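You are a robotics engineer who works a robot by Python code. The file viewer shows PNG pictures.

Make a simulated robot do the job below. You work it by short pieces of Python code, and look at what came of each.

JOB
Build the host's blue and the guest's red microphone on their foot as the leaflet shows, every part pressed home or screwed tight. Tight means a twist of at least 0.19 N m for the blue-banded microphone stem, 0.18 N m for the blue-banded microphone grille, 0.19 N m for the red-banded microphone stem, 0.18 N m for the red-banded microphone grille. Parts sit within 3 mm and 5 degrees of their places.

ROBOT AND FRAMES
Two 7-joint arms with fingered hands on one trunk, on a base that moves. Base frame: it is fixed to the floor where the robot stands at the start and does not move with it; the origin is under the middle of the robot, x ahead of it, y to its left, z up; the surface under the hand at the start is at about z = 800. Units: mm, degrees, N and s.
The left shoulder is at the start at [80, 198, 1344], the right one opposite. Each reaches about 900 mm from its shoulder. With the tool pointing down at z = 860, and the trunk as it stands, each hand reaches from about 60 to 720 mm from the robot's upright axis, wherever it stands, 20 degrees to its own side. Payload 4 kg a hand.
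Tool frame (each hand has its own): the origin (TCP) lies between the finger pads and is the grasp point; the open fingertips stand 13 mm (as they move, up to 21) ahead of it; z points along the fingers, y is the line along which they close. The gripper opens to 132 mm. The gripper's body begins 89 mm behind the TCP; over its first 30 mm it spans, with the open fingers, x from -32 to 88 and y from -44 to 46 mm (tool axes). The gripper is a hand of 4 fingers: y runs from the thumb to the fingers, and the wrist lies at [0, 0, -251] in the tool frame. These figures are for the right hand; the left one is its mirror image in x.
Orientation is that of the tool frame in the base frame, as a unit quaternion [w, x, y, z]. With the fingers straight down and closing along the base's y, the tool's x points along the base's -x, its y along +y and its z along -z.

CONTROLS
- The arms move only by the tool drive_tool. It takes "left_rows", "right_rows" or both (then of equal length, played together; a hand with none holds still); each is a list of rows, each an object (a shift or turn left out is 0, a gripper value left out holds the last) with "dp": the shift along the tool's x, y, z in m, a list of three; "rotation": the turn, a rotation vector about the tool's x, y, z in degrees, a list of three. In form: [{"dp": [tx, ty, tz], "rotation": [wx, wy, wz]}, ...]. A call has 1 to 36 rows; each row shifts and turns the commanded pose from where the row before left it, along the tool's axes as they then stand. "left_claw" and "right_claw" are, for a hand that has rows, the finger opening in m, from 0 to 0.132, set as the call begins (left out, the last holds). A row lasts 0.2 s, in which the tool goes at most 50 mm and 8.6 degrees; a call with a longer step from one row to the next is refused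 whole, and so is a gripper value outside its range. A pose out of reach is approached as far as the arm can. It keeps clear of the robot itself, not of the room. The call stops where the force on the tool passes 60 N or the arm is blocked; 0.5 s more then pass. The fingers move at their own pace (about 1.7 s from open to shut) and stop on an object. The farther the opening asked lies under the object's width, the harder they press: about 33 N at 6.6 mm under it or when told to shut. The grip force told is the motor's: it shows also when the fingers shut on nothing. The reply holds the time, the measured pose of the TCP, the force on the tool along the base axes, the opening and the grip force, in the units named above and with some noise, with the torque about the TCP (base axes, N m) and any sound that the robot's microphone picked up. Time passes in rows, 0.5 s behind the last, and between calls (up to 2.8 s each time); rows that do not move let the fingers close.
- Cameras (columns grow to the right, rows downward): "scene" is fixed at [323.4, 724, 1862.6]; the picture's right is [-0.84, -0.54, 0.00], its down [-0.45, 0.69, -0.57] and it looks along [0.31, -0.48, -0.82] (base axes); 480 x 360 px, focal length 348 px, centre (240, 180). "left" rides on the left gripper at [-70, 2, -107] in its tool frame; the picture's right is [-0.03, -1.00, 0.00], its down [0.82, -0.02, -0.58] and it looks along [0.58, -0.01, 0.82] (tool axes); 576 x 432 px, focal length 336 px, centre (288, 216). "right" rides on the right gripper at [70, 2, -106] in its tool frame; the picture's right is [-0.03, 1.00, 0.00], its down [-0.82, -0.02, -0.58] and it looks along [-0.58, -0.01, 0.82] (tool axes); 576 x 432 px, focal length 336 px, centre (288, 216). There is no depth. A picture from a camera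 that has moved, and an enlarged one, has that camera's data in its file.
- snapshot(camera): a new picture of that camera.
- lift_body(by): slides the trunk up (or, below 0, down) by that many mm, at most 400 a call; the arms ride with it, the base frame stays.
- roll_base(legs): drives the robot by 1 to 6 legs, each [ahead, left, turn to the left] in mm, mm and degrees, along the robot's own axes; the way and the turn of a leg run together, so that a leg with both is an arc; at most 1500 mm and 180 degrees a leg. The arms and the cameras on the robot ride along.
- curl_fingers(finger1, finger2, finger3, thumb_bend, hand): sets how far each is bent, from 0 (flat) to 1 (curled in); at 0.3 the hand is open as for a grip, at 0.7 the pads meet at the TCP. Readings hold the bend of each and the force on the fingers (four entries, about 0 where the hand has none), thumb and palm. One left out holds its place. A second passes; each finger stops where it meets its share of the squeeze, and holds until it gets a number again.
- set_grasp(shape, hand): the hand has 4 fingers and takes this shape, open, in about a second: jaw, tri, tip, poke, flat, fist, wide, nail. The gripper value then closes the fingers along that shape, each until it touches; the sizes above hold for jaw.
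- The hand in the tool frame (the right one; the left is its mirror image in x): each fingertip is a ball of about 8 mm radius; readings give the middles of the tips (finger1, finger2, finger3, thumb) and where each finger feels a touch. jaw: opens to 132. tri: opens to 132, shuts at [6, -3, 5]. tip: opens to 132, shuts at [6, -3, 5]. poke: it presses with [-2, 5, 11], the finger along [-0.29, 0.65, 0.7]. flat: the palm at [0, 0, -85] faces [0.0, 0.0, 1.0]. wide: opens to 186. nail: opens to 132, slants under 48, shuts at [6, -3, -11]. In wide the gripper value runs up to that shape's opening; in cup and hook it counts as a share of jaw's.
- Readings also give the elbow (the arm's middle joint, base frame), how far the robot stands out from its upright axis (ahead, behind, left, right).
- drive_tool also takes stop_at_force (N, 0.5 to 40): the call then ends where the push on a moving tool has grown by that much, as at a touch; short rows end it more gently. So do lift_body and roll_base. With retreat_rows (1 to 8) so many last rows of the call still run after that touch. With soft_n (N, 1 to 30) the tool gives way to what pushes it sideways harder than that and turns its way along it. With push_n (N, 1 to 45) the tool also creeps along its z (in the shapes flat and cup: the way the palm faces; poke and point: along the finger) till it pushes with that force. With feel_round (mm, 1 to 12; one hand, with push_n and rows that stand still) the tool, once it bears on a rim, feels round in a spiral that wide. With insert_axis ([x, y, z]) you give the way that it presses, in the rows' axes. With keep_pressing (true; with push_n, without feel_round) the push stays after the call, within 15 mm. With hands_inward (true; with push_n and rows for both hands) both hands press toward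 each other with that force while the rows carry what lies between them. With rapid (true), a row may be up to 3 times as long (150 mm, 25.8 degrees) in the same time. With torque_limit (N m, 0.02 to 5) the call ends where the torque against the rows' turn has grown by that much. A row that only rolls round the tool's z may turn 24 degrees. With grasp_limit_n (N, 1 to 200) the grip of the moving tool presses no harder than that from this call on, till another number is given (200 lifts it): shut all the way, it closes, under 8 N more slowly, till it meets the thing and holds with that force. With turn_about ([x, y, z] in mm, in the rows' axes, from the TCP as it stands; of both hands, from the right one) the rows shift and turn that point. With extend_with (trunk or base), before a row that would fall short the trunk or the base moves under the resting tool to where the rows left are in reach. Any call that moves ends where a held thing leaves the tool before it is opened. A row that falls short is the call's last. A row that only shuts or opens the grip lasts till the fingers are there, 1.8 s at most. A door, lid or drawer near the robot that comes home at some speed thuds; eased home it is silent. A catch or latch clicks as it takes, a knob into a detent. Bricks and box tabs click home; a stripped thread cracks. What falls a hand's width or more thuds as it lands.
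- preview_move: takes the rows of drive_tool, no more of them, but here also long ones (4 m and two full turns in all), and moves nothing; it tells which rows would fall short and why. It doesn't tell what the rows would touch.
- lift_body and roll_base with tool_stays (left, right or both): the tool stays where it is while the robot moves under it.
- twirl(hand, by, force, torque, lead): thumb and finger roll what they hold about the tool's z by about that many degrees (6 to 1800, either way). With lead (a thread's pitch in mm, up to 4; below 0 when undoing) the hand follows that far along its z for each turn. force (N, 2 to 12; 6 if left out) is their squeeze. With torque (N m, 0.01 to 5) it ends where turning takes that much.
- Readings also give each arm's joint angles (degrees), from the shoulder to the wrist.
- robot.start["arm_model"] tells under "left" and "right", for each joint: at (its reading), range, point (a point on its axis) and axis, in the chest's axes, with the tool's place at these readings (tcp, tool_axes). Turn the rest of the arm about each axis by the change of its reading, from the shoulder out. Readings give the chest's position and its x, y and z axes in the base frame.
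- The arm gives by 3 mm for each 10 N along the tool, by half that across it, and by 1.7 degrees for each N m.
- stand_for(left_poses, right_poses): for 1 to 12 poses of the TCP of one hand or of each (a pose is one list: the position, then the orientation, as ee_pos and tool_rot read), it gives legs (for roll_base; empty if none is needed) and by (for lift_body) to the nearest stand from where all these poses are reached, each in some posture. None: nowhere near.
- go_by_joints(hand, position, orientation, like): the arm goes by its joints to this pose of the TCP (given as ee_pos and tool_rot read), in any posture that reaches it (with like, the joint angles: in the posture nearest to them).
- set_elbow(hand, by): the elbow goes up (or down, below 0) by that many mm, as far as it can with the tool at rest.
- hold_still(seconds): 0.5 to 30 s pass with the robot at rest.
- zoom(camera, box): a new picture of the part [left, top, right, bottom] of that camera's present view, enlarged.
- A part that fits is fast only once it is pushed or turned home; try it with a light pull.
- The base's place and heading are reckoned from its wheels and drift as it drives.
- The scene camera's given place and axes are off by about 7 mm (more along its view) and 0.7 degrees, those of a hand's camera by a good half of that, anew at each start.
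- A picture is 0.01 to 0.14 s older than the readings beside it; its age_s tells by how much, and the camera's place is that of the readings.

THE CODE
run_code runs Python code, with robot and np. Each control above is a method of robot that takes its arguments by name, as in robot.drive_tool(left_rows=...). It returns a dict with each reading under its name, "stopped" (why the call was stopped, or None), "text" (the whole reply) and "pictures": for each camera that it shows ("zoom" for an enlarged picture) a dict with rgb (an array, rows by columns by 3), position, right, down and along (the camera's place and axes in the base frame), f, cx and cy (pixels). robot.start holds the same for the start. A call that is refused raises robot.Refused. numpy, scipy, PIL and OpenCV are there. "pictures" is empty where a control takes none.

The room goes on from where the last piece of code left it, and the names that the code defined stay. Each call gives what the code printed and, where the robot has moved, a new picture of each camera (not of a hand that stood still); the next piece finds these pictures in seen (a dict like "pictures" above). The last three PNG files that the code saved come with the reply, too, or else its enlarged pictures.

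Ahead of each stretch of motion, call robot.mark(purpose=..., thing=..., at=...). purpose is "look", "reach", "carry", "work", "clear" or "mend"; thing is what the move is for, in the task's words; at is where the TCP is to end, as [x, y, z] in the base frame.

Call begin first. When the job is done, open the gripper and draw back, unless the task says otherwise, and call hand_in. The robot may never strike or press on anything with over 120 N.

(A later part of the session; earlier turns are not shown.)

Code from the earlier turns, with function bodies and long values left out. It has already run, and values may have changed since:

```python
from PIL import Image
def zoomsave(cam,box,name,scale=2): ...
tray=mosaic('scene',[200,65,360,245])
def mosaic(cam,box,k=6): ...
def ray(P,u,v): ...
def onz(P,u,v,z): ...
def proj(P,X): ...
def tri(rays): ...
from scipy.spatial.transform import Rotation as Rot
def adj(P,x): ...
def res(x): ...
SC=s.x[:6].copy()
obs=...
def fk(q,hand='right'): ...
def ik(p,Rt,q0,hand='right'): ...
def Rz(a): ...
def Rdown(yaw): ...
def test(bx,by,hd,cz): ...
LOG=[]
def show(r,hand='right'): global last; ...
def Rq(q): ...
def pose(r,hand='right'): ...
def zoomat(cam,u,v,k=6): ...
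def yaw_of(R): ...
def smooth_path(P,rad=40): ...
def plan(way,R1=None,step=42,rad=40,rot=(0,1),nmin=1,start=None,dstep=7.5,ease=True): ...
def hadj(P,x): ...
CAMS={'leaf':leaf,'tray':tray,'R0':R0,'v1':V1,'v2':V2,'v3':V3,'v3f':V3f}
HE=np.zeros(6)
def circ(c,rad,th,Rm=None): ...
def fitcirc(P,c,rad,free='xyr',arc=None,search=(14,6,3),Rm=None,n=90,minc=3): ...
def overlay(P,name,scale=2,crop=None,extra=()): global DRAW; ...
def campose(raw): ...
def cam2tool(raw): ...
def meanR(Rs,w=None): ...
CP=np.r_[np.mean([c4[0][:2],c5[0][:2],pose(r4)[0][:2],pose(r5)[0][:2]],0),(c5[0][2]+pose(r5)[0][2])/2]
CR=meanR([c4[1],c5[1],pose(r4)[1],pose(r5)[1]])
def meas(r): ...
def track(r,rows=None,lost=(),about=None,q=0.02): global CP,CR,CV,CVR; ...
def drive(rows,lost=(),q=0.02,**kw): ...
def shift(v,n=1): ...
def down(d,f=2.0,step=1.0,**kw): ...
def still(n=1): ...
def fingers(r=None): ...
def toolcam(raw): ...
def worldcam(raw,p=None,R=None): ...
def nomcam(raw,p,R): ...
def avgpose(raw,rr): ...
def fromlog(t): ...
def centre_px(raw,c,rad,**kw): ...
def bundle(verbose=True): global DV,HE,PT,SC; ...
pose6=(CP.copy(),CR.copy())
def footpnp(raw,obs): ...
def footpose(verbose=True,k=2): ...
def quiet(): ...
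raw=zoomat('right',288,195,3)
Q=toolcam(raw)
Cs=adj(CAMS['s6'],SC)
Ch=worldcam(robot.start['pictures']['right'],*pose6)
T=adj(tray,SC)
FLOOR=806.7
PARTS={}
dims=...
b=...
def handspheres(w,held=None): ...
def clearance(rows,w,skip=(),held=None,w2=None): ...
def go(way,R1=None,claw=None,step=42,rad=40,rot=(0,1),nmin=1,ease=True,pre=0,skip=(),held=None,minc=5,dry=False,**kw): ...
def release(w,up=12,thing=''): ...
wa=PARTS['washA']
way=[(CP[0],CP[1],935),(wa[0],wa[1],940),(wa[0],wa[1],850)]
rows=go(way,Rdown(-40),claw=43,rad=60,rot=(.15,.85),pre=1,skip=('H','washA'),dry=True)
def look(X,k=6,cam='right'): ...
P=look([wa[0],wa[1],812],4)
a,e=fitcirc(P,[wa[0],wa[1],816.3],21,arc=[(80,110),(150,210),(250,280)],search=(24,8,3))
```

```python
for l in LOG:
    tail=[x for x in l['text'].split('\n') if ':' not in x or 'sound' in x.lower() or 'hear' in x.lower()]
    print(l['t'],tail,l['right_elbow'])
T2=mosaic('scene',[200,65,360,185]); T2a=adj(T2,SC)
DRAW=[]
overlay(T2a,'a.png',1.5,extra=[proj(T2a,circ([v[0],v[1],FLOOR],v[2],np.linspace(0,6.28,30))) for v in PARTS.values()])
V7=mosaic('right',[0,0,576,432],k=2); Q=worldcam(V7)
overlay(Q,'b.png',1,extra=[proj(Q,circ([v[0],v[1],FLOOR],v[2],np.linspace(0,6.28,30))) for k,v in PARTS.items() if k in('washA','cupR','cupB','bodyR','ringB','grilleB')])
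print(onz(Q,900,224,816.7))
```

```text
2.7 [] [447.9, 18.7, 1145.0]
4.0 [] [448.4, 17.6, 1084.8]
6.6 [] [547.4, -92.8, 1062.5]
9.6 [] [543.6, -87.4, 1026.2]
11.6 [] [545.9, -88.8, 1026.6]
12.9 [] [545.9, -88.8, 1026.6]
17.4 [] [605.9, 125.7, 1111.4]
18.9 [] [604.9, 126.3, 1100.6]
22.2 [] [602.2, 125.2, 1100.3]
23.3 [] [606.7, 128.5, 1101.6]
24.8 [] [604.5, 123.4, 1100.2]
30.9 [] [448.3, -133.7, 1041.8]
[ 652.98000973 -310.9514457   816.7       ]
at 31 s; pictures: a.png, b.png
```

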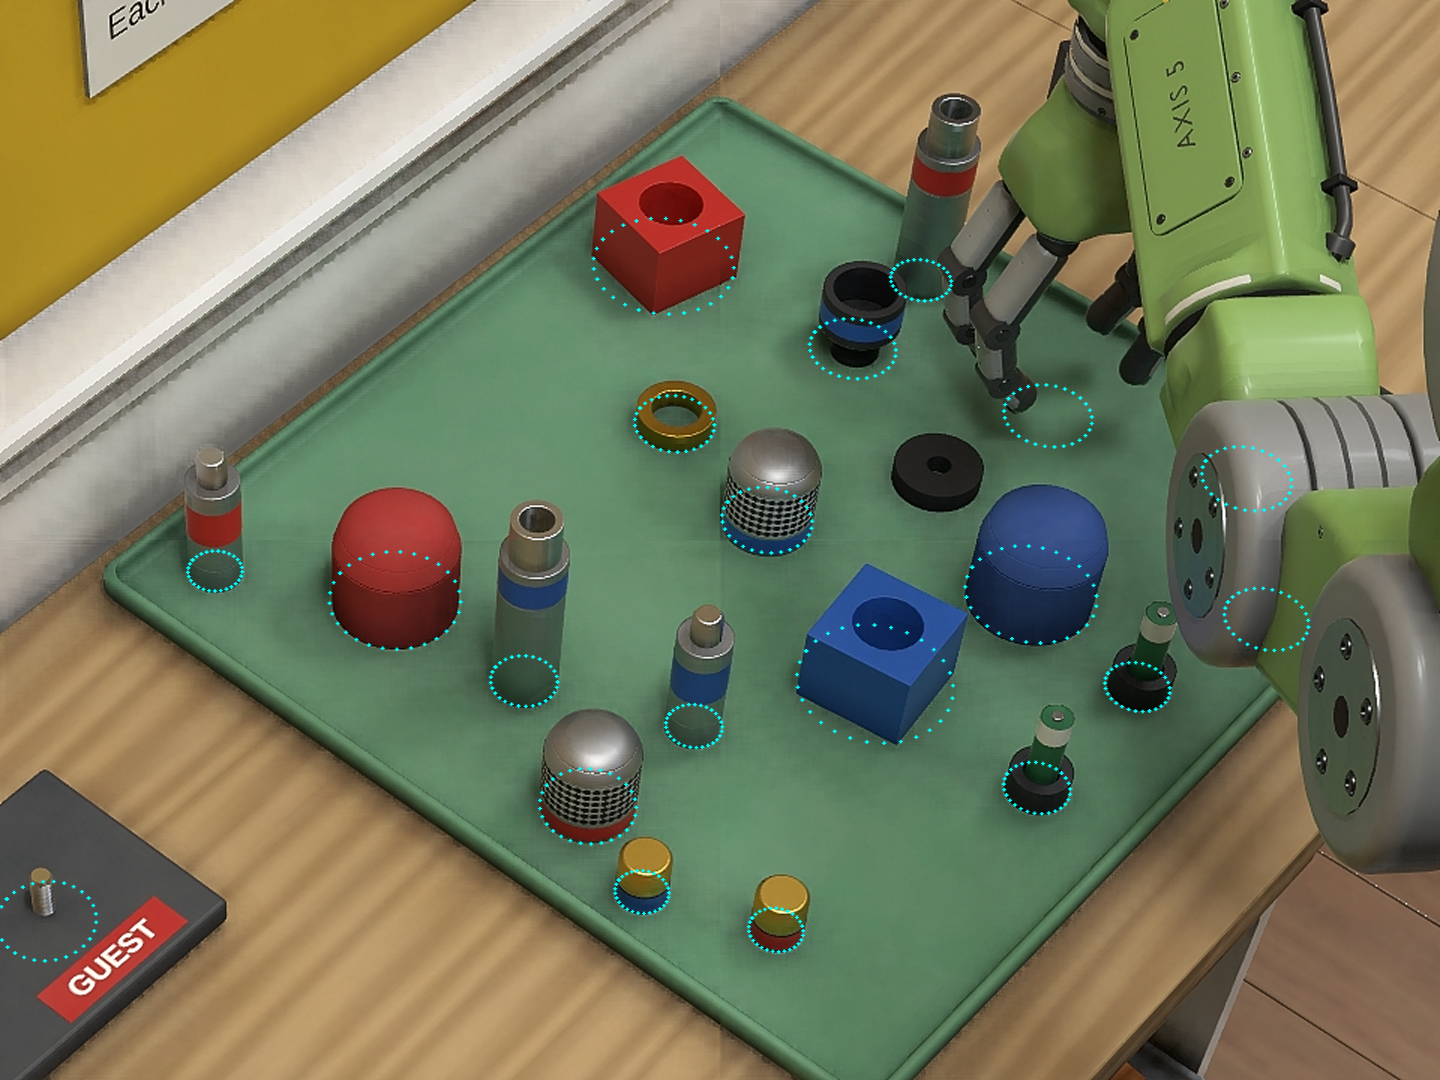

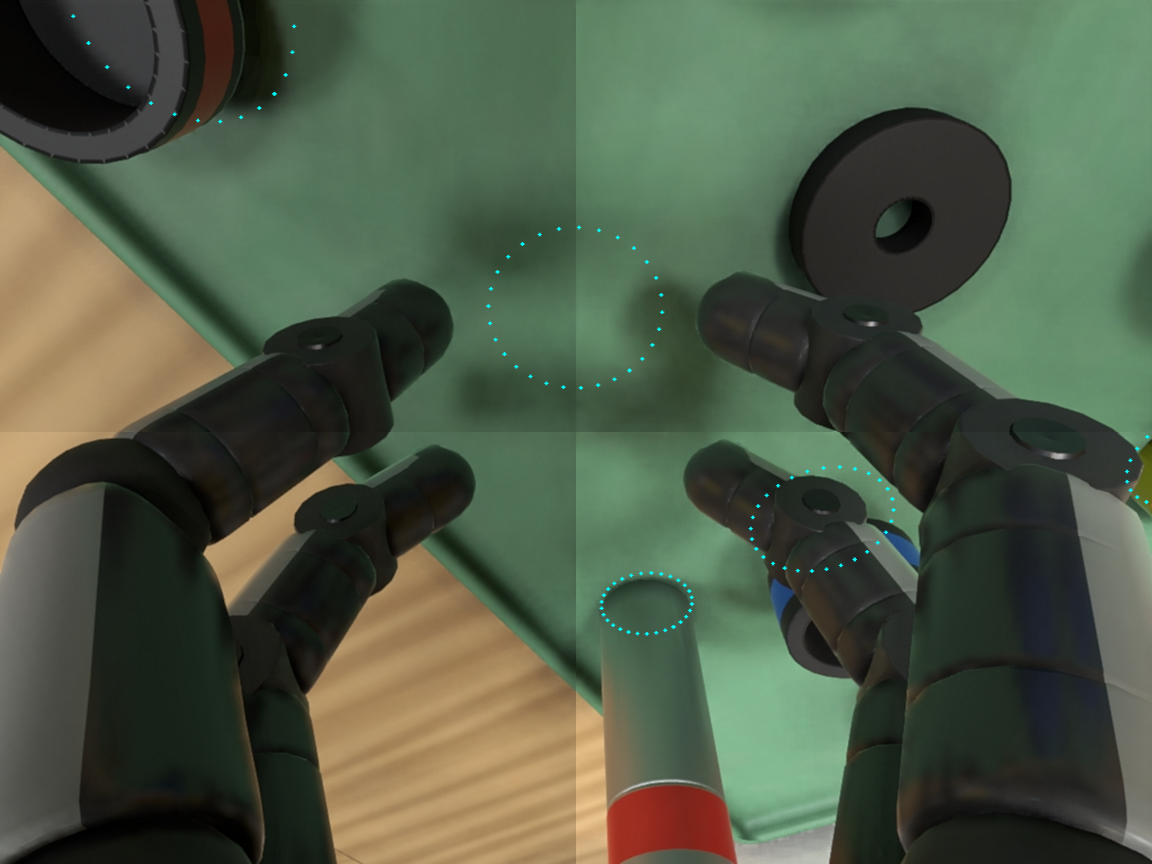

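```python
P=look([653,-311,814],3)
a,e=fitcirc(P,[653,-311,816.3],21,free='xy',arc=[(85,200)],search=(20,8,3)); print(a.round(2),e)
a,e=fitcirc(P,a[:3]+[0,0,.5],6.1,free='xy',search=(8,4,2)); print(a.round(2),e)
overlay(P,'a.png',1)
print(onz(T2a,938/1.5,464/1.5,816.7))
PARTS['washA'][:2]=a[:2]
def scan(p,w,skip,yaws=range(-100,41,10)):
    S=handspheres(w); out=[]
    for y in yaws:
        X=np.array(p)+S[:,:3]@Rdown(y).T; b=(1e9,'')
        for k,(x,y_,rr,zt) in PARTS.items():
            if k in skip: continue
            dr=np.hypot(X[:,0]-x,X[:,1]-y_)-rr; dz=X[:,2]-zt
            d=(np.where((dr>0)&(dz>0),np.hypot(dr,dz),np.maximum(dr,dz))-S[:,3]).min(); b=min(b,(round(d),k))
        out.append((y,)+b)
    print(out)
scan([a[0],a[1],820],41,('washA',),range(-100,41,5))
```

```text
[ 654.66 -311.41  816.3    21.  ] 0.7342317381249788
[ 653.78 -310.93  816.8     6.1 ] 0.5460610176655769
[ 653.43254771 -310.50733062  816.7       ]
[(-100, -14, 'foamB'), (-95, -13, 'foamB'), (-90, -11, 'foamB'), (-85, -8, 'foamB'), (-80, -5, 'foamB'), (-75, -1, 'foamB'), (-70, 2, 'grilleB'), (-65, 0, 'grilleB'), (-60, -1, 'grilleB'), (-55, -1, 'grilleB'), (-50, 0, 'grilleB'), (-45, 2, 'grilleB'), (-40, 5, 'grilleB'), (-35, 4, 'grilleB'), (-30, 1, 'grilleB'), (-25, 0, 'grilleB'), (-20, -1, 'grilleB'), (-15, -1, 'grilleB'), (-10, 1, 'grilleB'), (-5, 3, 'grilleB'), (0, 6, 'grilleB'), (5, 7, 'foamB'), (10, 2, 'foamB'), (15, -2, 'foamB'), (20, -6, 'foamB'), (25, -9, 'foamB'), (30, -12, 'foamB'), (35, -13, 'foamB'), (40, -14, 'foamB')]
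at 31 s; pictures: a.png
```

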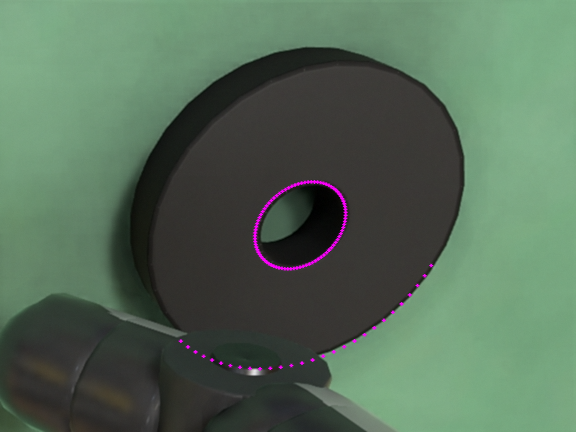

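```python
robot.mark(purpose='reach',thing='second black washer',at=[653.6,-310.8,821])
r=go([(653.6,-310.8,848),(653.6,-310.8,826)],Rdown(-40),rad=20,step=22,skip=('washA',),minc=3)
raw=zoomat('right',288,190,3); Q=toolcam(raw)
a,e=fitcirc(Q,[0,0,CP[2]-816.3],21,free='xyz',arc=[(80,110),(150,210),(250,280)],search=(24,8,3)); print(a.round(2),e)
overlay(Q,'a.png',1)
```

```text
clearance [('grilleB', 6.1, 5), ('foamB', 26.6, 5), ('cupB', 30.2, 1), ('cupR', 30.6, 0)]
t 32.5 stop: None | pos [655.4, -310.5, 826.0] q [0.001, 0.341, 0.94, -0.001] F [-0.3, -0.4, -1.1] T [0.01, 0.02, -0.03] w 42.7 g 0.1
   cmd [ 654.5 -310.6  826. ] yaw -40.0 tilt [ 0.02 -0.03] innov [1.8 0.3 0. ] [-0.15 -0.07  0.12]
[ 1.17 -1.48  8.83 21.  ] 0.08132855883393186
at 32 s; pictures: scene, right, a.png
```

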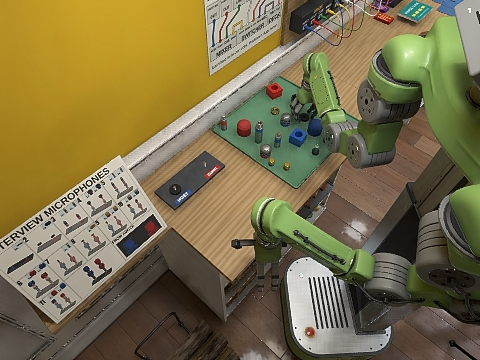

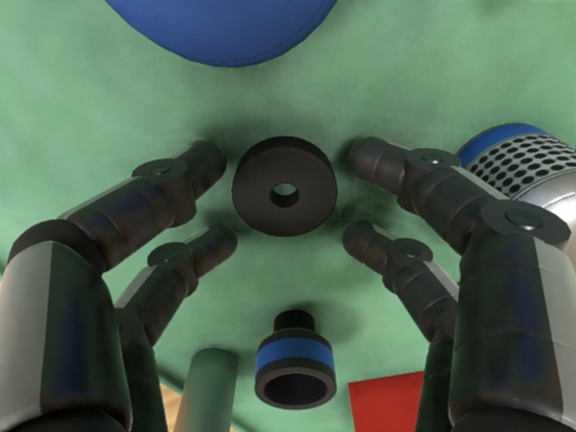

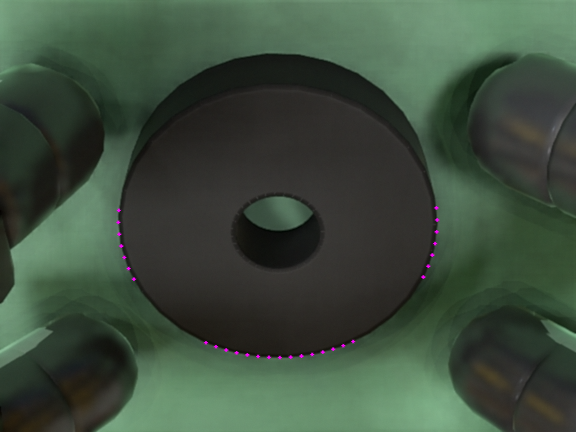

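```python
def trows(v,n=1): return [{'dp':(np.array(v,float)/n/1000).tolist()} for i in range(n)]
r=drive(trows([0.4,-1.6,2.5])+trows([0,0,3.7],2),lost='z',stop_at_force=2.5)
r=drive(still(4),right_claw=0.015,grasp_limit_n=14); fingers()
def heldwasher(rad=21,z=3):
    raw=zoomat('right',288,195,3); Q=toolcam(raw)
    a,e=fitcirc(Q,[1,0,z],rad,free='xyz',arc=[(78,100),(160,200),(260,282)],search=(14,6,3)); print('   held',a.round(2),round(e,2)); overlay(Q,'held.png',1); return a
a=heldwasher()
P=look([727,-368,828],3); overlay(P,'a.png',1.5); PcupB=P
```

```text
t 33.7 stop: stopped in row 3 (right hand): the force on the tool changed by as much as was asked; the commanded pose now lies on the row's line, as far along as the tool got | pos [652.1, -311.9, 820.0] q [0.002, 0.341, 0.94, -0.001] F [-0.3, -0.4, -0.3] T [0.02, -0.01, -0.03] w 42.7 g 0.1
   cmd [ 652.8 -311.7  820. ] yaw -40.0 tilt [ 0.05 -0.07] innov [-1.1 -0.3  0.2] [-0.15 -0.16  0.09]
t 35.2 stop: None | pos [652.2, -311.9, 819.9] q [0.002, 0.341, 0.94, -0.001] F [0.1, -0.2, 0.1] T [-0.01, 0.03, 0.03] w 23.1 g 13.8
   cmd [ 652.6 -311.8  819.9] yaw -39.9 tilt [ 0.08 -0.1 ] innov [-0.6 -0.2 -0.1] [-0.12 -0.12  0.07]
   tips [[17.7, 18.3, 3.9], [-17.9, 17.3, 3.8], [-17.2, -18.4, 4.0], [19.2, -17.0, 4.9]] ff [11.2, 11.9, 10.6, 0.0, 10.5, 0.1] touch [[14.4, 13.6, 4.6], [-14.2, 14.6, 4.9], [-15.0, -13.7, 3.5], [15.1, -13.3, 3.7]]
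   held [-1.76 -0.21  4.31 21.  ] 0.05
at 35 s; pictures: scene, right, held.png, a.png
```

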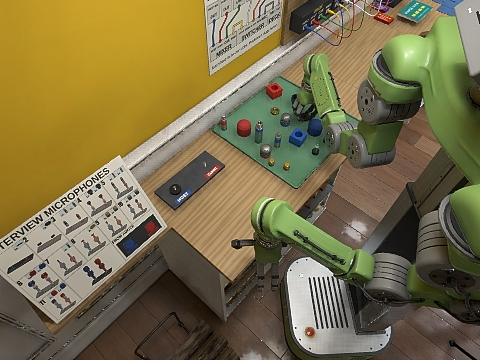

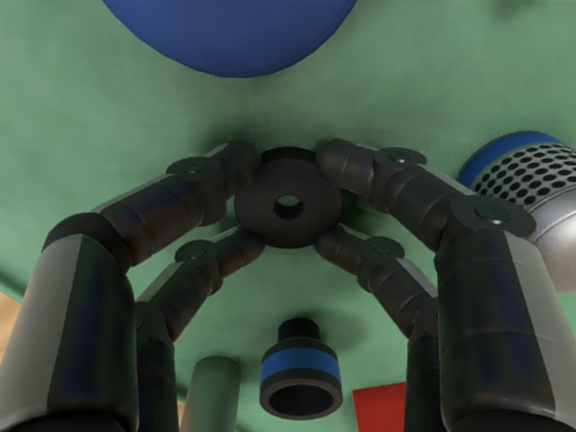

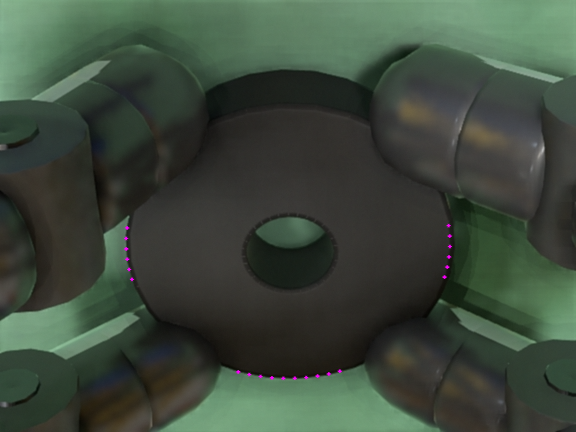

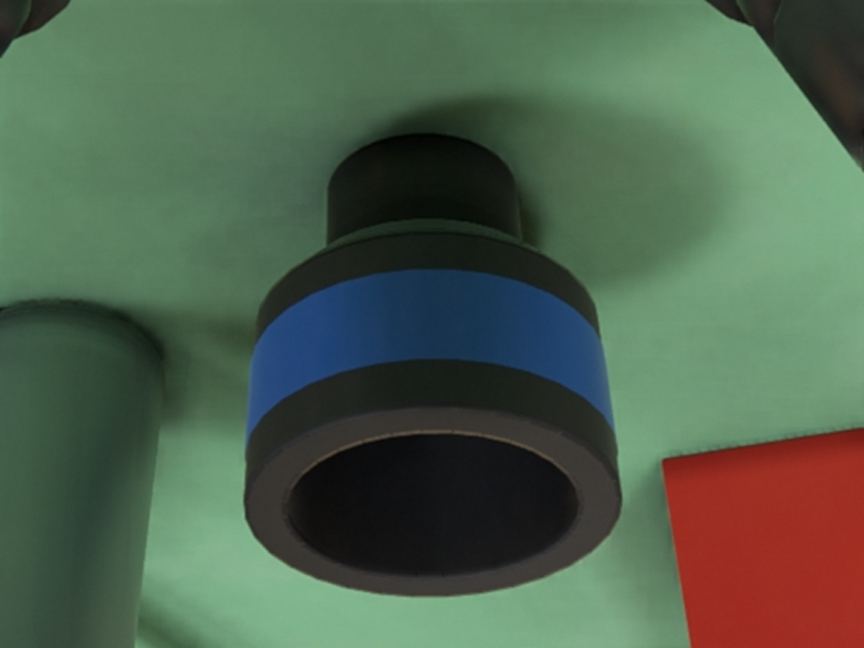

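```python
del PARTS['washA']
def over(axis,off,yaw):
    "TCP xy that puts the tool point off=(x,y) on the axis"
    return np.array(axis[:2])-(Rdown(yaw)@np.r_[off[:2],0])[:2]
t=over(PT['sG'],(-1.1,-0.2),-9)
robot.mark(purpose='carry',thing='second black washer',at=[*t.round(1),830])
r=go([(CP[0],CP[1],942),(t[0],t[1],942),(t[0],t[1],858)],Rdown(-9),rad=55,rot=(.2,.85),skip=('G',),held=(21,3,13),minc=3)
a=heldwasher()
p,R=footpose(); a2=a[:3]+(3.3-a[2])*np.array([-.64,0,1]); print('washer',(p+R@(a2+[0,0,10])).round(2),'stud',PT['sG'].round(2))
P=look(PT['sG'],6,'scene'); overlay(P,'b.png',2,extra=[proj(P,circ(p+R@a2,21,np.linspace(0,6.28,40))),proj(P,PT['sG'])])
```

```text
clearance [('grilleB', 10.2, 0), ('bodyB', 17.3, 9), ('foamB', 24.9, 2), ('cupB', 47.4, 1)]
t 40.2 stop: None | pos [850.9, 129.5, 860.7] q [0.002, 0.08, 0.997, 0.003] F [-0.9, 0.4, 1.0] T [0.03, 0.0, -0.05] w 22.8 g 14.1
   cmd [850.5 129.5 860.7] yaw -9.0 tilt [0.06 0.07] innov [ 1.3 -0.   2.7] [ 0.32 -0.26 -0.18]
   held [-0.82 -0.07  2.92 21.  ] 0.03
   vision tool [851.14 129.71 858.87] rot [ 0.56 -0.    0.03] minus cmd [ 0.62  0.2  -1.82] n 71 res 0.48
washer [852.19 129.63 845.57] stud [850.7  129.16 838.28]
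at 40 s; pictures: scene, right, held.png, b.png
```

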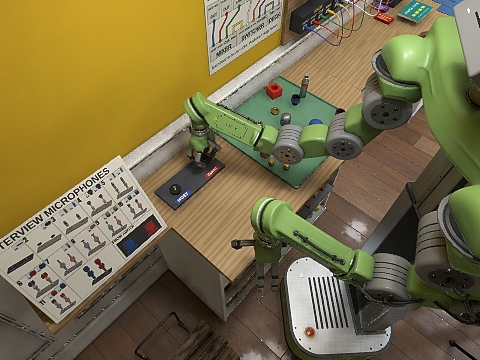

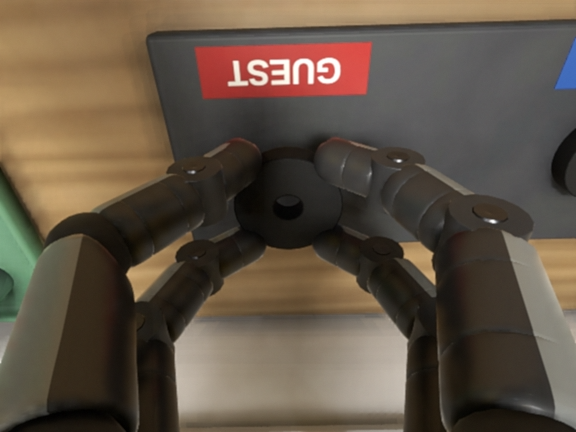

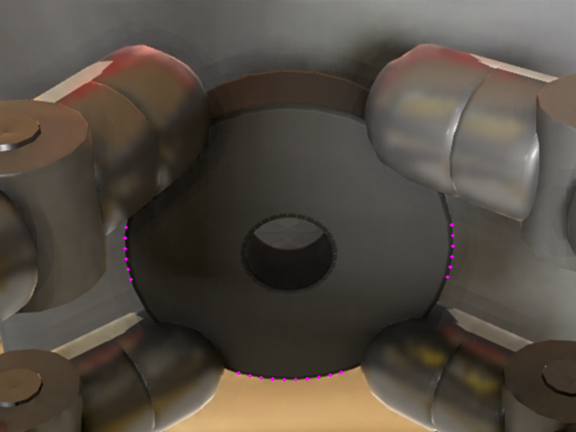

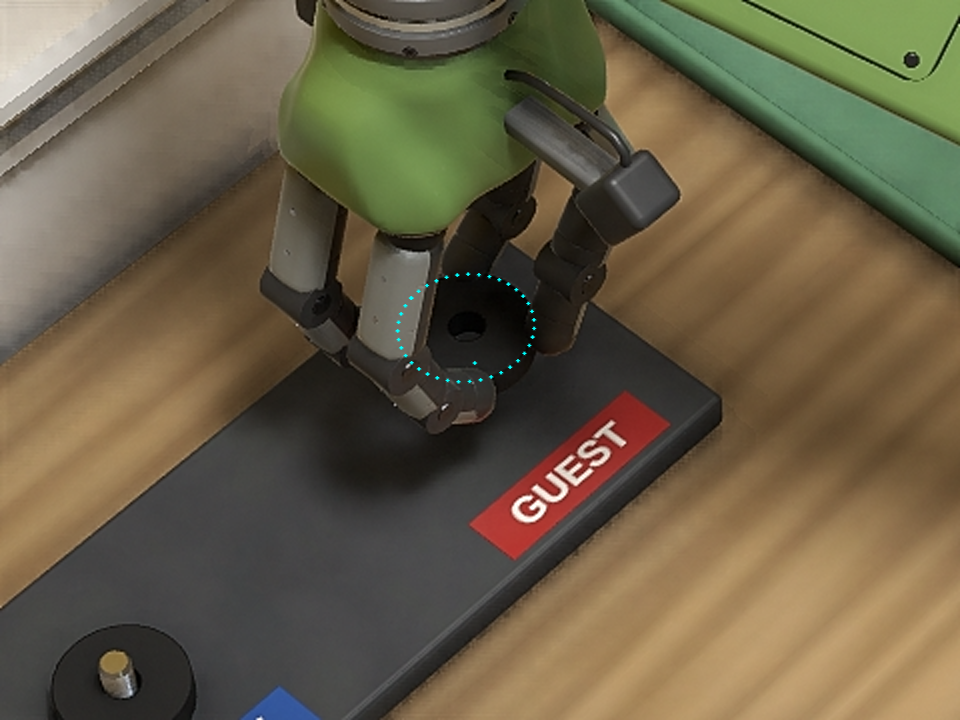

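```python
rows=shift([-1.3,-0.4,-3])+shift([0,0,-10],5)+shift([0,0,-14],4)+shift([0,0,-6],5)
r=drive(rows,lost='z',stop_at_force=3); fingers()
p,R=footpose(); a=heldwasher()
```

```text
t 43.8 stop: stopped in row 15 (right hand): the force on the tool changed by as much as was asked; the commanded pose now lies on the row's line, as far along as the tool got | pos [850.4, 127.6, 829.5] q [0.001, 0.08, 0.997, 0.002] F [-0.2, 0.4, 1.2] T [-0.01, 0.0, 0.0] w 22.8 g 13.7
   cmd [849.7 128.5 829.5] yaw -9.1 tilt [0.08 0.11] innov [ 1.2 -1.5  1.8] [ 0.15 -0.07 -0.14]
   tips [[18.6, 17.8, 4.3], [-18.2, 16.7, 4.2], [-18.2, -17.0, 3.3], [19.2, -17.0, 4.9]] ff [13.7, 15.2, 14.9, 0.1, 16.4, 0.0] touch [[15.4, 12.8, 4.4], [-15.6, 13.9, 4.8], [-15.5, -13.7, 4.9], [15.0, -14.0, 5.1]]
   vision tool [850.   129.1  828.62] rot [-0.    0.01  0.  ] minus cmd [ 0.28  0.63 -0.87] n 56 res 0.26
   held [-0.78 -0.07  2.96 21.  ] 0.16
at 44 s; pictures: scene, right, held.png
```

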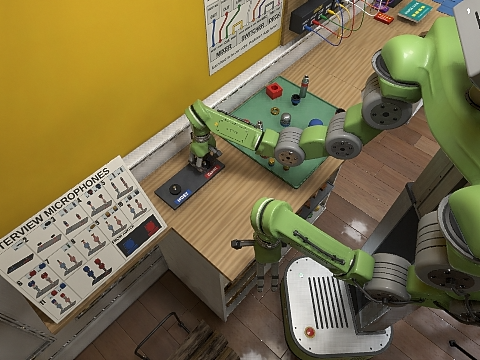

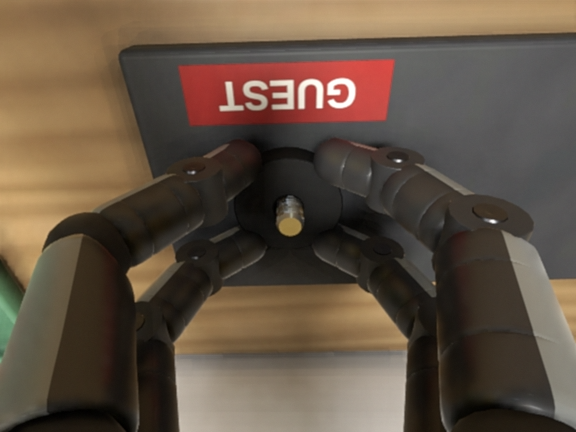

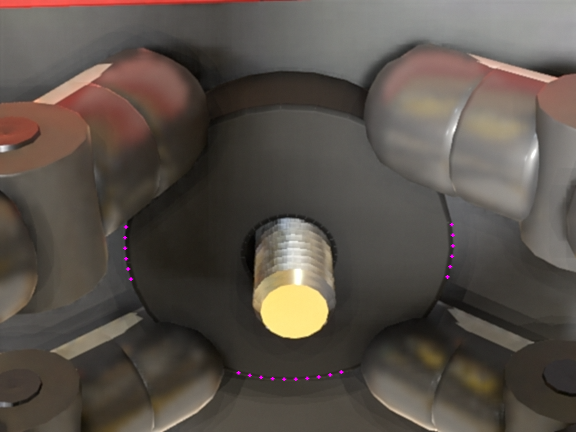

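```python
robot.mark(purpose='clear',thing='second black washer',at=[800,60,935])
r=go([(CP[0],CP[1],900),(790,45,945)],Rdown(-12),claw=42,pre=1,rad=50,skip=('G',))
robot.mark(purpose='reach',thing='blue-banded microphone stem',at=[674,-115,860])
r=robot.set_grasp(shape='tri',hand='right'); show(r); fingers(); print(r['right_bend'])
V8=mosaic('right',[0,0,576,432],k=2); pose8=(CP.copy(),CR.copy())
overlay(worldcam(V8),'a.png',1)
```

```text
clearance [('H', 79.1, 1), ('bodyB', 89.9, 6), ('wall', 97.3, 0), ('grilleR', 105.3, 6)]
t 46.5 stop: None | pos [790.4, 45.1, 944.6] q [0.001, 0.102, 0.995, 0.0] F [-0.4, -0.1, -0.2] T [0.02, 0.0, -0.03] w 41.2 g 0.0
   cmd [790.2  45.1 944.8] yaw -11.9 tilt [ 0.03 -0.  ] innov [ 0.4  0.1 -0.4] [-0.01 -0.11  0.29]
t 47.4 stop: None | pos [790.1, 44.7, 944.2] q [0.001, 0.103, 0.995, 0.0] F [-0.4, 0.8, 0.4] T [0.02, 0.02, -0.01] w 126.3 g 0.1
   tips [[18.0, 73.0, 5.0], [-18.0, 72.7, 5.7], [-17.1, -73.1, 6.3], [19.1, -73.5, 6.2]] ff [0.0, 0.0, 0.1, 0.0, 0.0, 0.0] touch None
[0.3, 0.31, 0.3, 0.32]
at 47 s; pictures: scene, right, a.png
```

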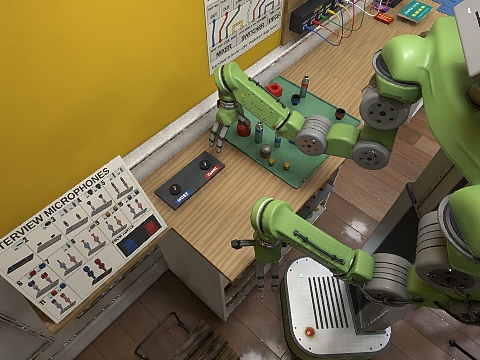

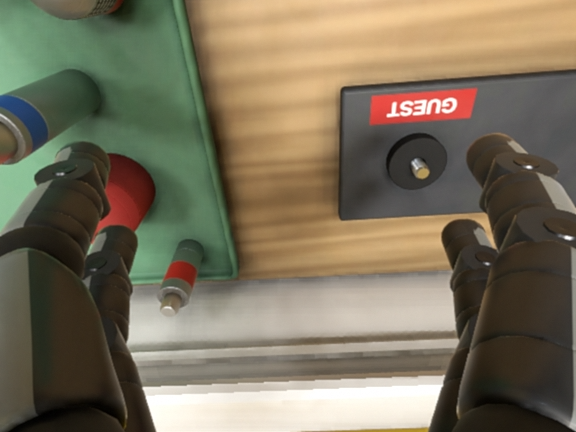

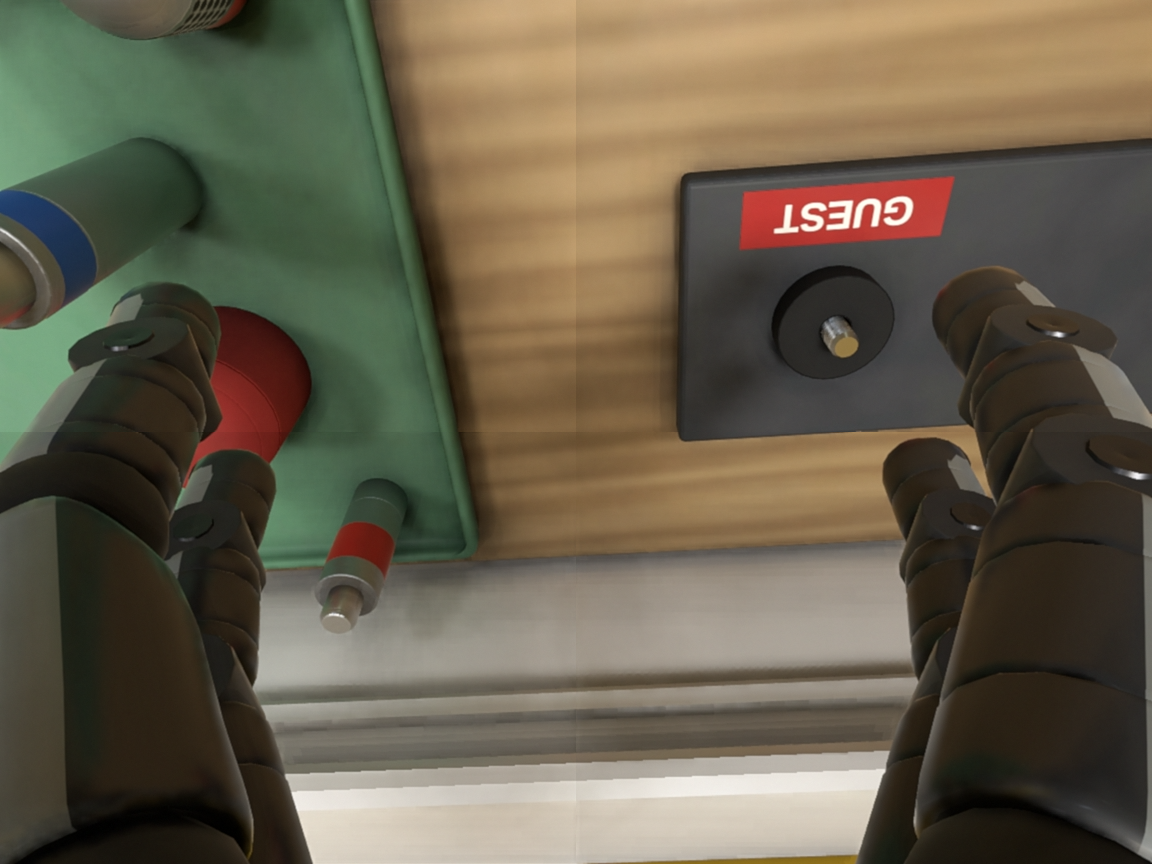

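```python
sb=PARTS['stemB']
r=go([(sb[0],sb[1],945),(sb[0],sb[1],925)],Rdown(-9),claw=44,rad=25,skip=('stemB',),step=35); fingers(); print(r['right_bend'])
V9=mosaic('right',[0,0,576,432],k=2); pose9=(CP.copy(),CR.copy())
overlay(worldcam(V9),'a.png',1,extra=[proj(toolcam(V9),np.array(r['right_fingertips']))])
P=look([sb[0],sb[1],850],3); overlay(P,'b.png',2,extra=[proj(P,circ([sb[0],sb[1],z],12.5,np.linspace(0,6.28,30))) for z in (FLOOR,866)])
```

```text
clearance [('bodyB', 20.2, 4), ('grilleR', 52.0, 8), ('cubeB', 67.2, 8), ('foamR', 76.9, 2)]
t 49.9 stop: None | pos [673.7, -115.1, 926.2] q [0.001, 0.081, 0.997, 0.001] F [0.6, -0.8, 0.0] T [0.0, -0.02, -0.03] w 41.2 g 0.1
   cmd [ 673.8 -115.2  925.7] yaw -9.1 tilt [0.03 0.02] innov [-0.2  0.3  1.2] [ 0.11 -0.12 -0.29]
   tips [[18.1, 30.9, 5.6], [-17.5, 30.8, 5.0], [-17.7, -30.0, 4.6], [18.4, -30.2, 5.8]] ff [0.0, 0.0, 0.0, 0.0, 0.0, 0.1] touch None
[0.57, 0.57, 0.57, 0.58]
at 50 s; pictures: scene, right, a.png, b.png
```

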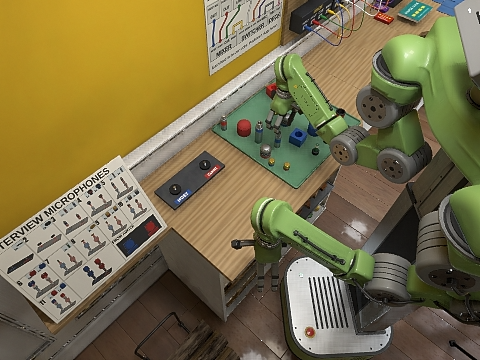

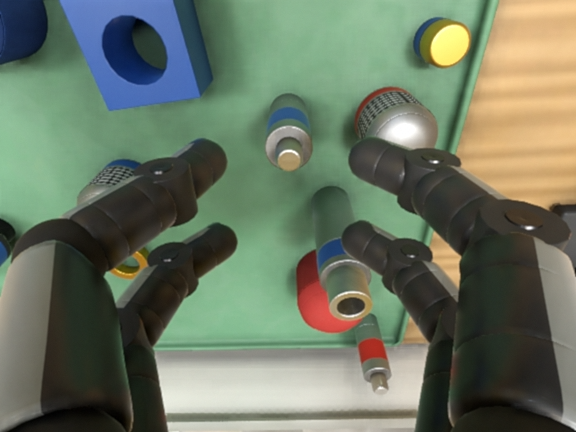

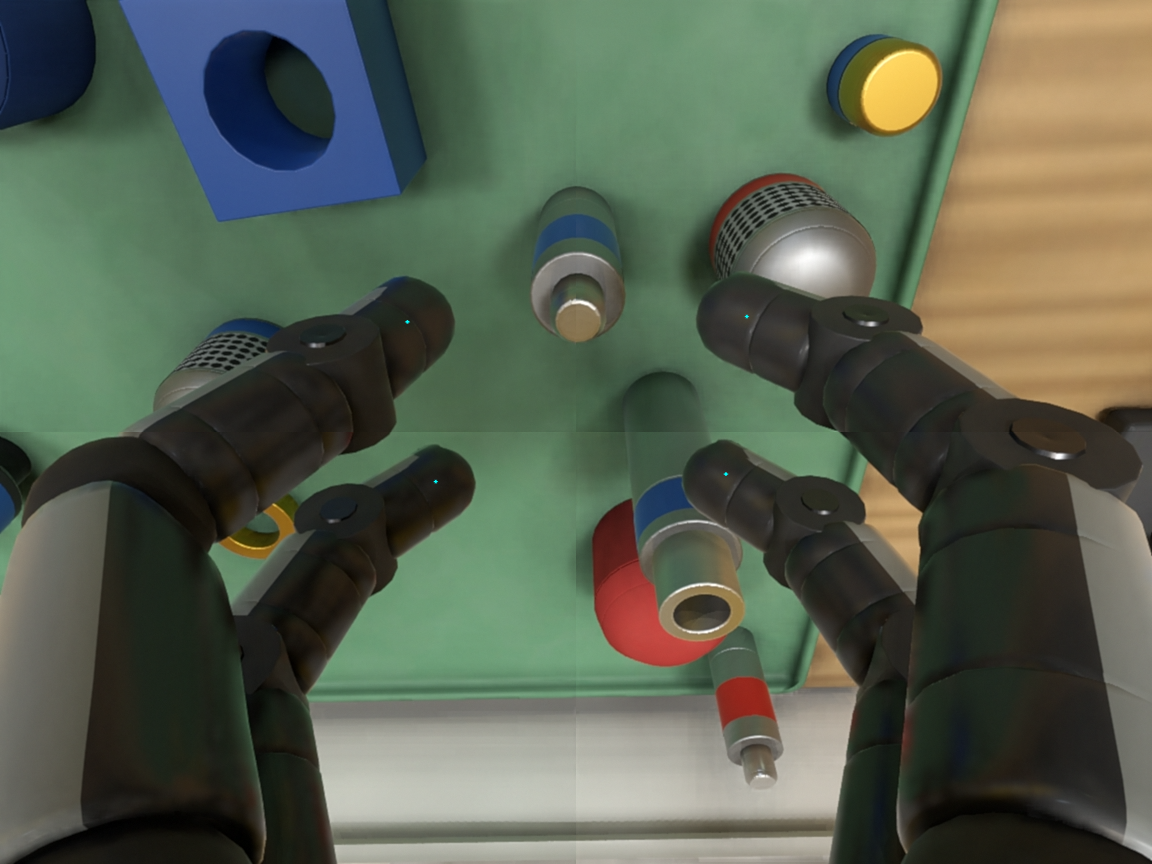

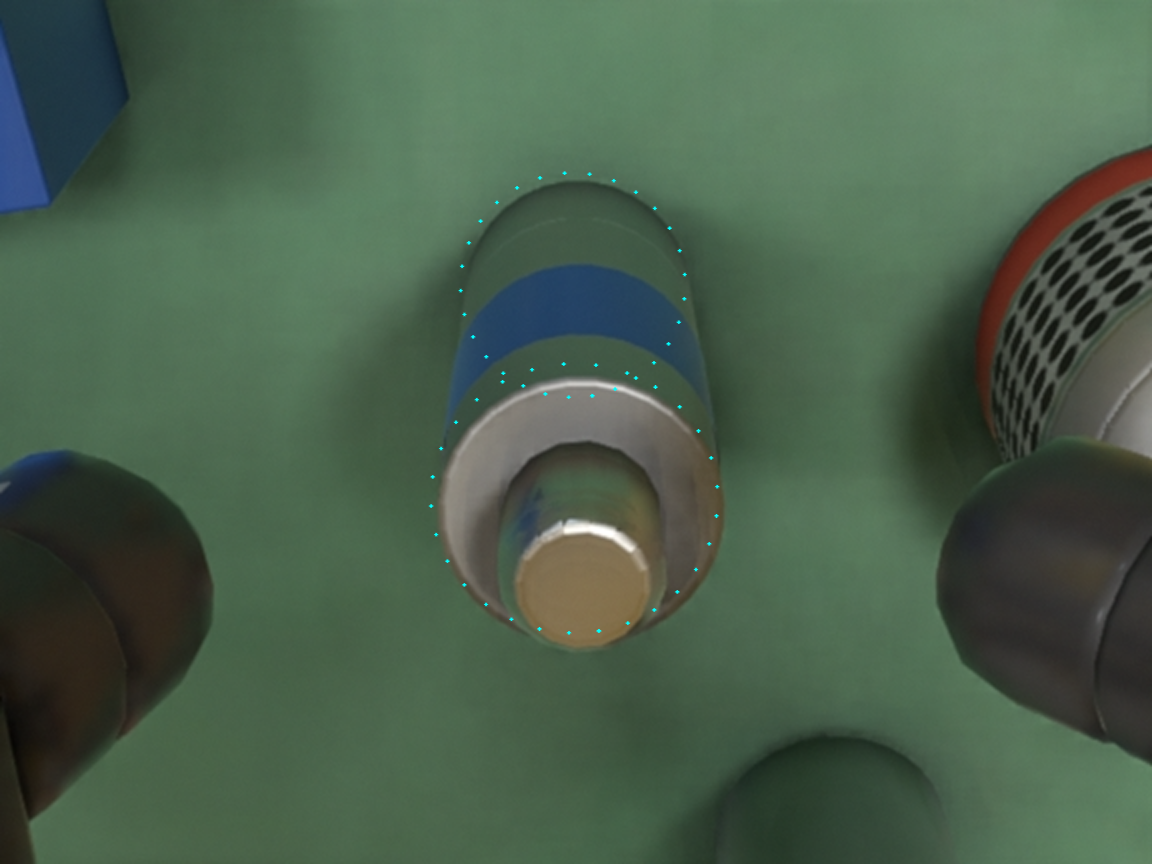

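```python
T=adj(tray,SC)
b,e=fitcirc(P,[sb[0],sb[1],FLOOR],12.5,free='xy',arc=(-80,80),search=(10,5,3)); print('base',b.round(2),e)
sh,e=fitcirc(P,[b[0],b[1],867],12.5,free='xyr',arc=[(85,135),(225,275)],search=(10,5,3)); print('shoulder',sh.round(2),e)
sh2,e=fitcirc(P,[b[0],b[1],867],12.5,free='z',arc=[(95,135),(225,265)],search=(10,5,3)); print('shoulder z',sh2.round(2),e)
pg,e=fitcirc(P,[b[0],b[1],882],5.5,free='zr',search=(10,5,3)); print('peg top',pg.round(2),e)
pb,e=fitcirc(P,[b[0],b[1],sh2[2]],7,free='r',arc=(-70,70),search=(10,5,3)); print('peg base',pb.round(2),e)
overlay(P,'a.png',2)
print('tri peg',tri([ray(T,709/1.5,615/1.5),ray(P,583/2,589/2)]))
W9=worldcam(V9)
print('bodyB top',tri([ray(T,537/1.5,519/1.5),ray(W9,702,611)]))
print('capB top',tri([ray(T,645/1.5,857/1.5),ray(W9,895,88)]))
print('stemR top',tri([ray(T,209/1.5,455/1.5),ray(W9,762,779),ray(worldcam(V8,*pose8),338,622)]))
W8=worldcam(V8,*pose8)
for nm,(a,b_) in {'trunk low':((400,563),(400,700))}.items(): print(nm,onz(W8,*a,803).round(0),onz(W9,*b_,803).round(0))
for v in (563,640,695,735,765,800,845):
    o,d=ray(W8,576,v); print(v,[ (dd,round((o+d*((dd+445-o@[.986,-.165,0])/(d@[.986,-.165,0])))[2])) for dd in (500,520,540,560)])
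```

```text
base [ 674.83 -115.02  806.7    12.5 ] 0.20945544679534017
shoulder [ 674.75 -114.6   867.     12.19] 0.21254161471420635
shoulder z [ 674.83 -115.02  866.75   12.5 ] 0.3777470779240937
peg top [ 674.83 -115.02  880.63    5.56] 0.2861548770952351
peg base [ 674.83 -115.02  866.75    6.83] 0.2457707641961432
tri peg (array([ 674.87020924, -114.89404694,  879.86177151]), [np.float64(0.5742150911035632), np.float64(0.5742150911035271)])
bodyB top (array([749.76114673, -95.11805027, 911.41109477]), [np.float64(0.23576179220114557), np.float64(0.23576179220133534)])
capB top (array([647.35358048, -22.73508004, 829.87621174]), [np.float64(0.6983843258354862), np.float64(0.6983843258354816)])
stemR top (array([904.41435159, -75.92156675, 878.83215922]), [np.float64(1.283876031697157), np.float64(0.9158187839147177), np.float64(0.7509080864842912)])
trunk low [949. -86. 803.] [ 926. -263.  803.]
563 [(500, 813), (520, 794), (540, 775), (560, 755)]
640 [(500, 860), (520, 844), (540, 829), (560, 813)]
695 [(500, 887), (520, 873), (540, 860), (560, 847)]
735 [(500, 904), (520, 892), (540, 880), (560, 868)]
765 [(500, 916), (520, 905), (540, 894), (560, 883)]
800 [(500, 929), (520, 919), (540, 909), (560, 899)]
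845 [(500, 944), (520, 935), (540, 926), (560, 917)]
at 50 s; pictures: a.png
```

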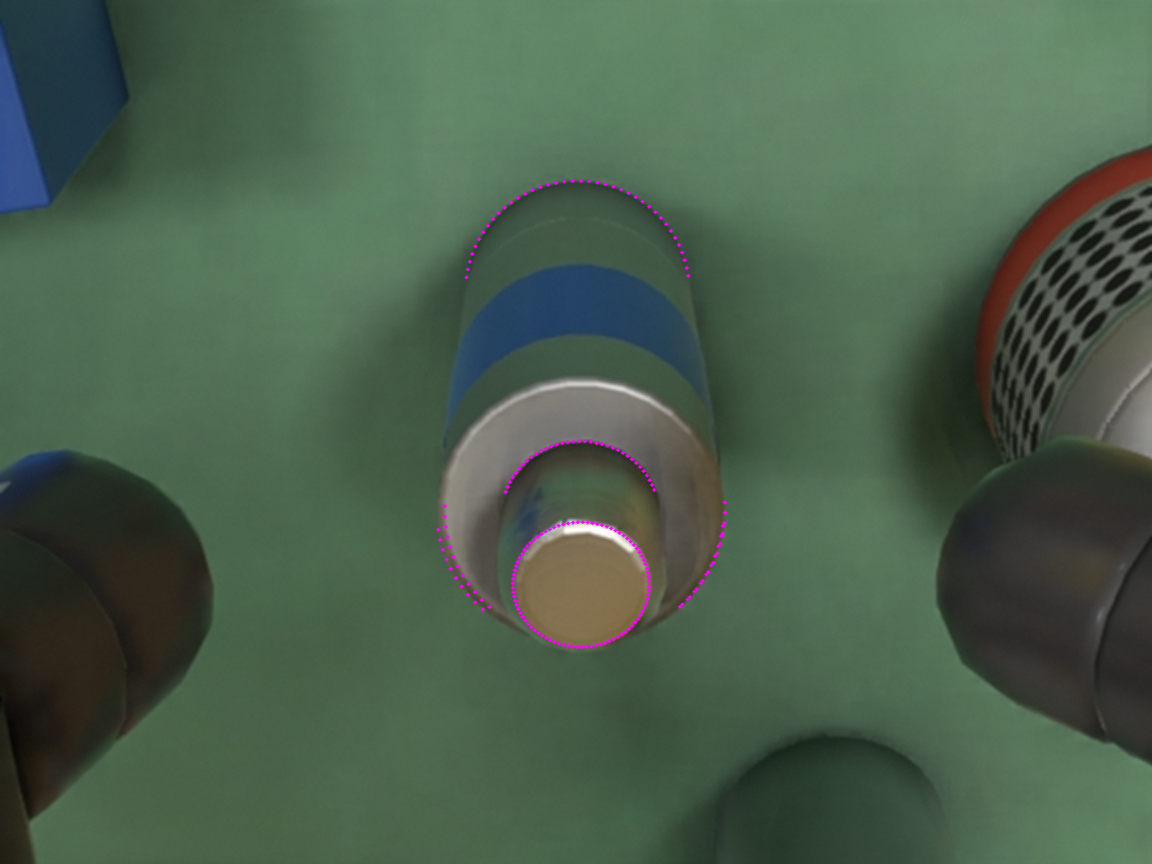

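```python
PARTS['stemB'][:2]=[674.8,-115]; PARTS['bodyB'][:2]=[749.8,-95.3]; PARTS['stemR'][:2]=[904.4,-76]
def scan(axis,off,z,w,skip,yaws=range(-100,61,10)):
    S=handspheres(w); out=[]
    for y in yaws:
        X=np.r_[over(axis,off,y),z]+S[:,:3]@Rdown(y).T; b=(1e9,'')
        for k,(x,y_,rr,zt) in PARTS.items():
            if k in skip: continue
            dr=np.hypot(X[:,0]-x,X[:,1]-y_)-rr; dz=X[:,2]-zt
            if k[:4] in('gril','foam'):
                h=rr*0.6; dz2=X[:,2]-(zt-h); dr2=dr+h
                d=np.where((dr2>0)&(dz2>0),np.hypot(dr2,dz2),np.maximum(dr2,dz2))-h
            else: d=np.where((dr>0)&(dz>0),np.hypot(dr,dz),np.maximum(dr,dz))
            b=min(b,(round((d-S[:,3]).min()),k))
        dd=(X[:,0]*.986-X[:,1]*.165-445); b=min(b,(round((np.where(X[:,2]-S[:,3]<935,505-dd,545-dd)-S[:,3]).min()),'wall'))
        out.append((y,)+b)
    print(out)
for z in (848,858):
    scan(PARTS['stemB'],(18,0),z,37,('stemB',)); scan(PARTS['stemB'],(-18,0),z,37,('stemB',))
scan(PARTS['stemR'],(-18,0),850,37,('stemR',));scan(PARTS['stemR'],(18,0),850,37,('stemR',))
```

```text
[(-100, -2, 'cubeB'), (-90, -3, 'cubeB'), (-80, -2, 'cubeB'), (-70, 0, 'cubeB'), (-60, 2, 'bodyB'), (-50, -7, 'bodyB'), (-40, -11, 'bodyB'), (-30, -7, 'bodyB'), (-20, -2, 'grilleR'), (-10, -3, 'grilleR'), (0, 0, 'grilleR'), (10, -6, 'grilleR'), (20, -11, 'grilleR'), (30, -14, 'grilleR'), (40, -12, 'grilleR'), (50, -6, 'grilleR'), (60, -8, 'bodyB')]
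[(-100, -6, 'bodyB'), (-90, 2, 'grilleR'), (-80, -4, 'grilleR'), (-70, -10, 'grilleR'), (-60, -14, 'grilleR'), (-50, -12, 'grilleR'), (-40, -8, 'grilleR'), (-30, 0, 'grilleR'), (-20, -2, 'grilleR'), (-10, -3, 'grilleR'), (0, -2, 'cubeB'), (10, -3, 'cubeB'), (20, -2, 'cubeB'), (30, 3, 'cubeB'), (40, 9, 'cubeB'), (50, 15, 'cubeB'), (60, 8, 'cubeB')]
[(-100, 3, 'cubeB'), (-90, 2, 'cubeB'), (-80, 1, 'bodyB'), (-70, 1, 'bodyB'), (-60, 2, 'bodyB'), (-50, -7, 'bodyB'), (-40, -11, 'bodyB'), (-30, -7, 'bodyB'), (-20, 1, 'bodyB'), (-10, 4, 'grilleR'), (0, 5, 'grilleR'), (10, 1, 'grilleR'), (20, -4, 'grilleR'), (30, -7, 'grilleR'), (40, -7, 'grilleR'), (50, -5, 'grilleR'), (60, -8, 'bodyB')]
[(-100, -6, 'bodyB'), (-90, 2, 'grilleR'), (-80, -4, 'grilleR'), (-70, -7, 'grilleR'), (-60, -8, 'grilleR'), (-50, -5, 'grilleR'), (-40, -1, 'grilleR'), (-30, 6, 'grilleR'), (-20, 4, 'grilleR'), (-10, 4, 'grilleR'), (0, 4, 'cubeB'), (10, 2, 'cubeB'), (20, 3, 'cubeB'), (30, 5, 'cubeB'), (40, 10, 'cubeB'), (50, 16, 'cubeB'), (60, 10, 'cubeB')]
[(-100, -17, 'wall'), (-90, -16, 'wall'), (-80, -13, 'wall'), (-70, -10, 'wall'), (-60, -5, 'wall'), (-50, 1, 'wall'), (-40, -4, 'foamR'), (-30, -7, 'foamR'), (-20, -6, 'foamR'), (-10, -1, 'foamR'), (0, 4, 'foamR'), (10, 10, 'foamR'), (20, 9, 'wall'), (30, 2, 'wall'), (40, -4, 'wall'), (50, -9, 'wall'), (60, -13, 'wall')]
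[(-100, -16, 'wall'), (-90, -22, 'wall'), (-80, -25, 'wall'), (-70, -28, 'wall'), (-60, -28, 'wall'), (-50, -26, 'wall'), (-40, -23, 'wall'), (-30, -17, 'wall'), (-20, -11, 'wall'), (-10, -3, 'wall'), (0, -10, 'wall'), (10, -17, 'wall'), (20, -22, 'wall'), (30, -26, 'wall'), (40, -28, 'wall'), (50, -28, 'wall'), (60, -26, 'wall')]
at 50 s; pictures: none, as the robot has not moved
```

```python
t=over(PARTS['stemB'],(-18,0),50)
robot.mark(purpose='reach',thing='blue-banded microphone stem',at=[*t.round(1),848])
r=go([(t[0],t[1],905),(t[0],t[1],849)],Rdown(50),claw=38,rad=12,rot=(0,0.62),skip=('stemB',),minc=2); fingers()
def stemfit(guess,zs,name='held.png',k=2):
    raw=zoomat('right',288,230,k); Q=toolcam(raw)
    pg,e=fitcirc(Q,[guess[0],guess[1],zs-13.9],5.56,free='xy',search=(20,8,3)); print('   peg top',pg.round(2),round(e,2))
    b,e=fitcirc(Q,[pg[0],pg[1],zs+60],12.35,free='xy',arc=(-75,75),search=(12,6,3)); print('   base',b.round(2),round(e,2))
    overlay(Q,name,1.5); return pg,b
pg,b=stemfit((-18,0),CP[2]-866.7)
```

```text
clearance [('cubeB', 15.0, 13), ('grilleR', 29.6, 14), ('bodyB', 32.4, 0), ('grilleB', 44.3, 14)]
t 53.2 stop: None | pos [663.0, -128.6, 848.2] q [-0.001, -0.42, 0.908, 0.001] F [0.5, -0.9, 0.4] T [0.02, 0.01, 0.0] w 39.1 g 0.0
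   cmd [ 663.1 -128.7  848.6] yaw 49.9 tilt [-0.03  0.01] innov [-0.2  0.2 -0.8] [ 0.06  0.15 -0.35]
   tips [[18.7, 26.3, 4.7], [-18.4, 26.4, 5.5], [-18.2, -26.4, 5.3], [18.4, -26.7, 4.8]] ff [0.1, 0.1, 0.0, 0.0, 0.1, 0.0] touch None
   peg top [-19.16   0.31 -31.99   5.56] 0.41
   base [-18.76   0.25  41.91  12.35] 0.2
at 53 s; pictures: scene, right, held.png
```

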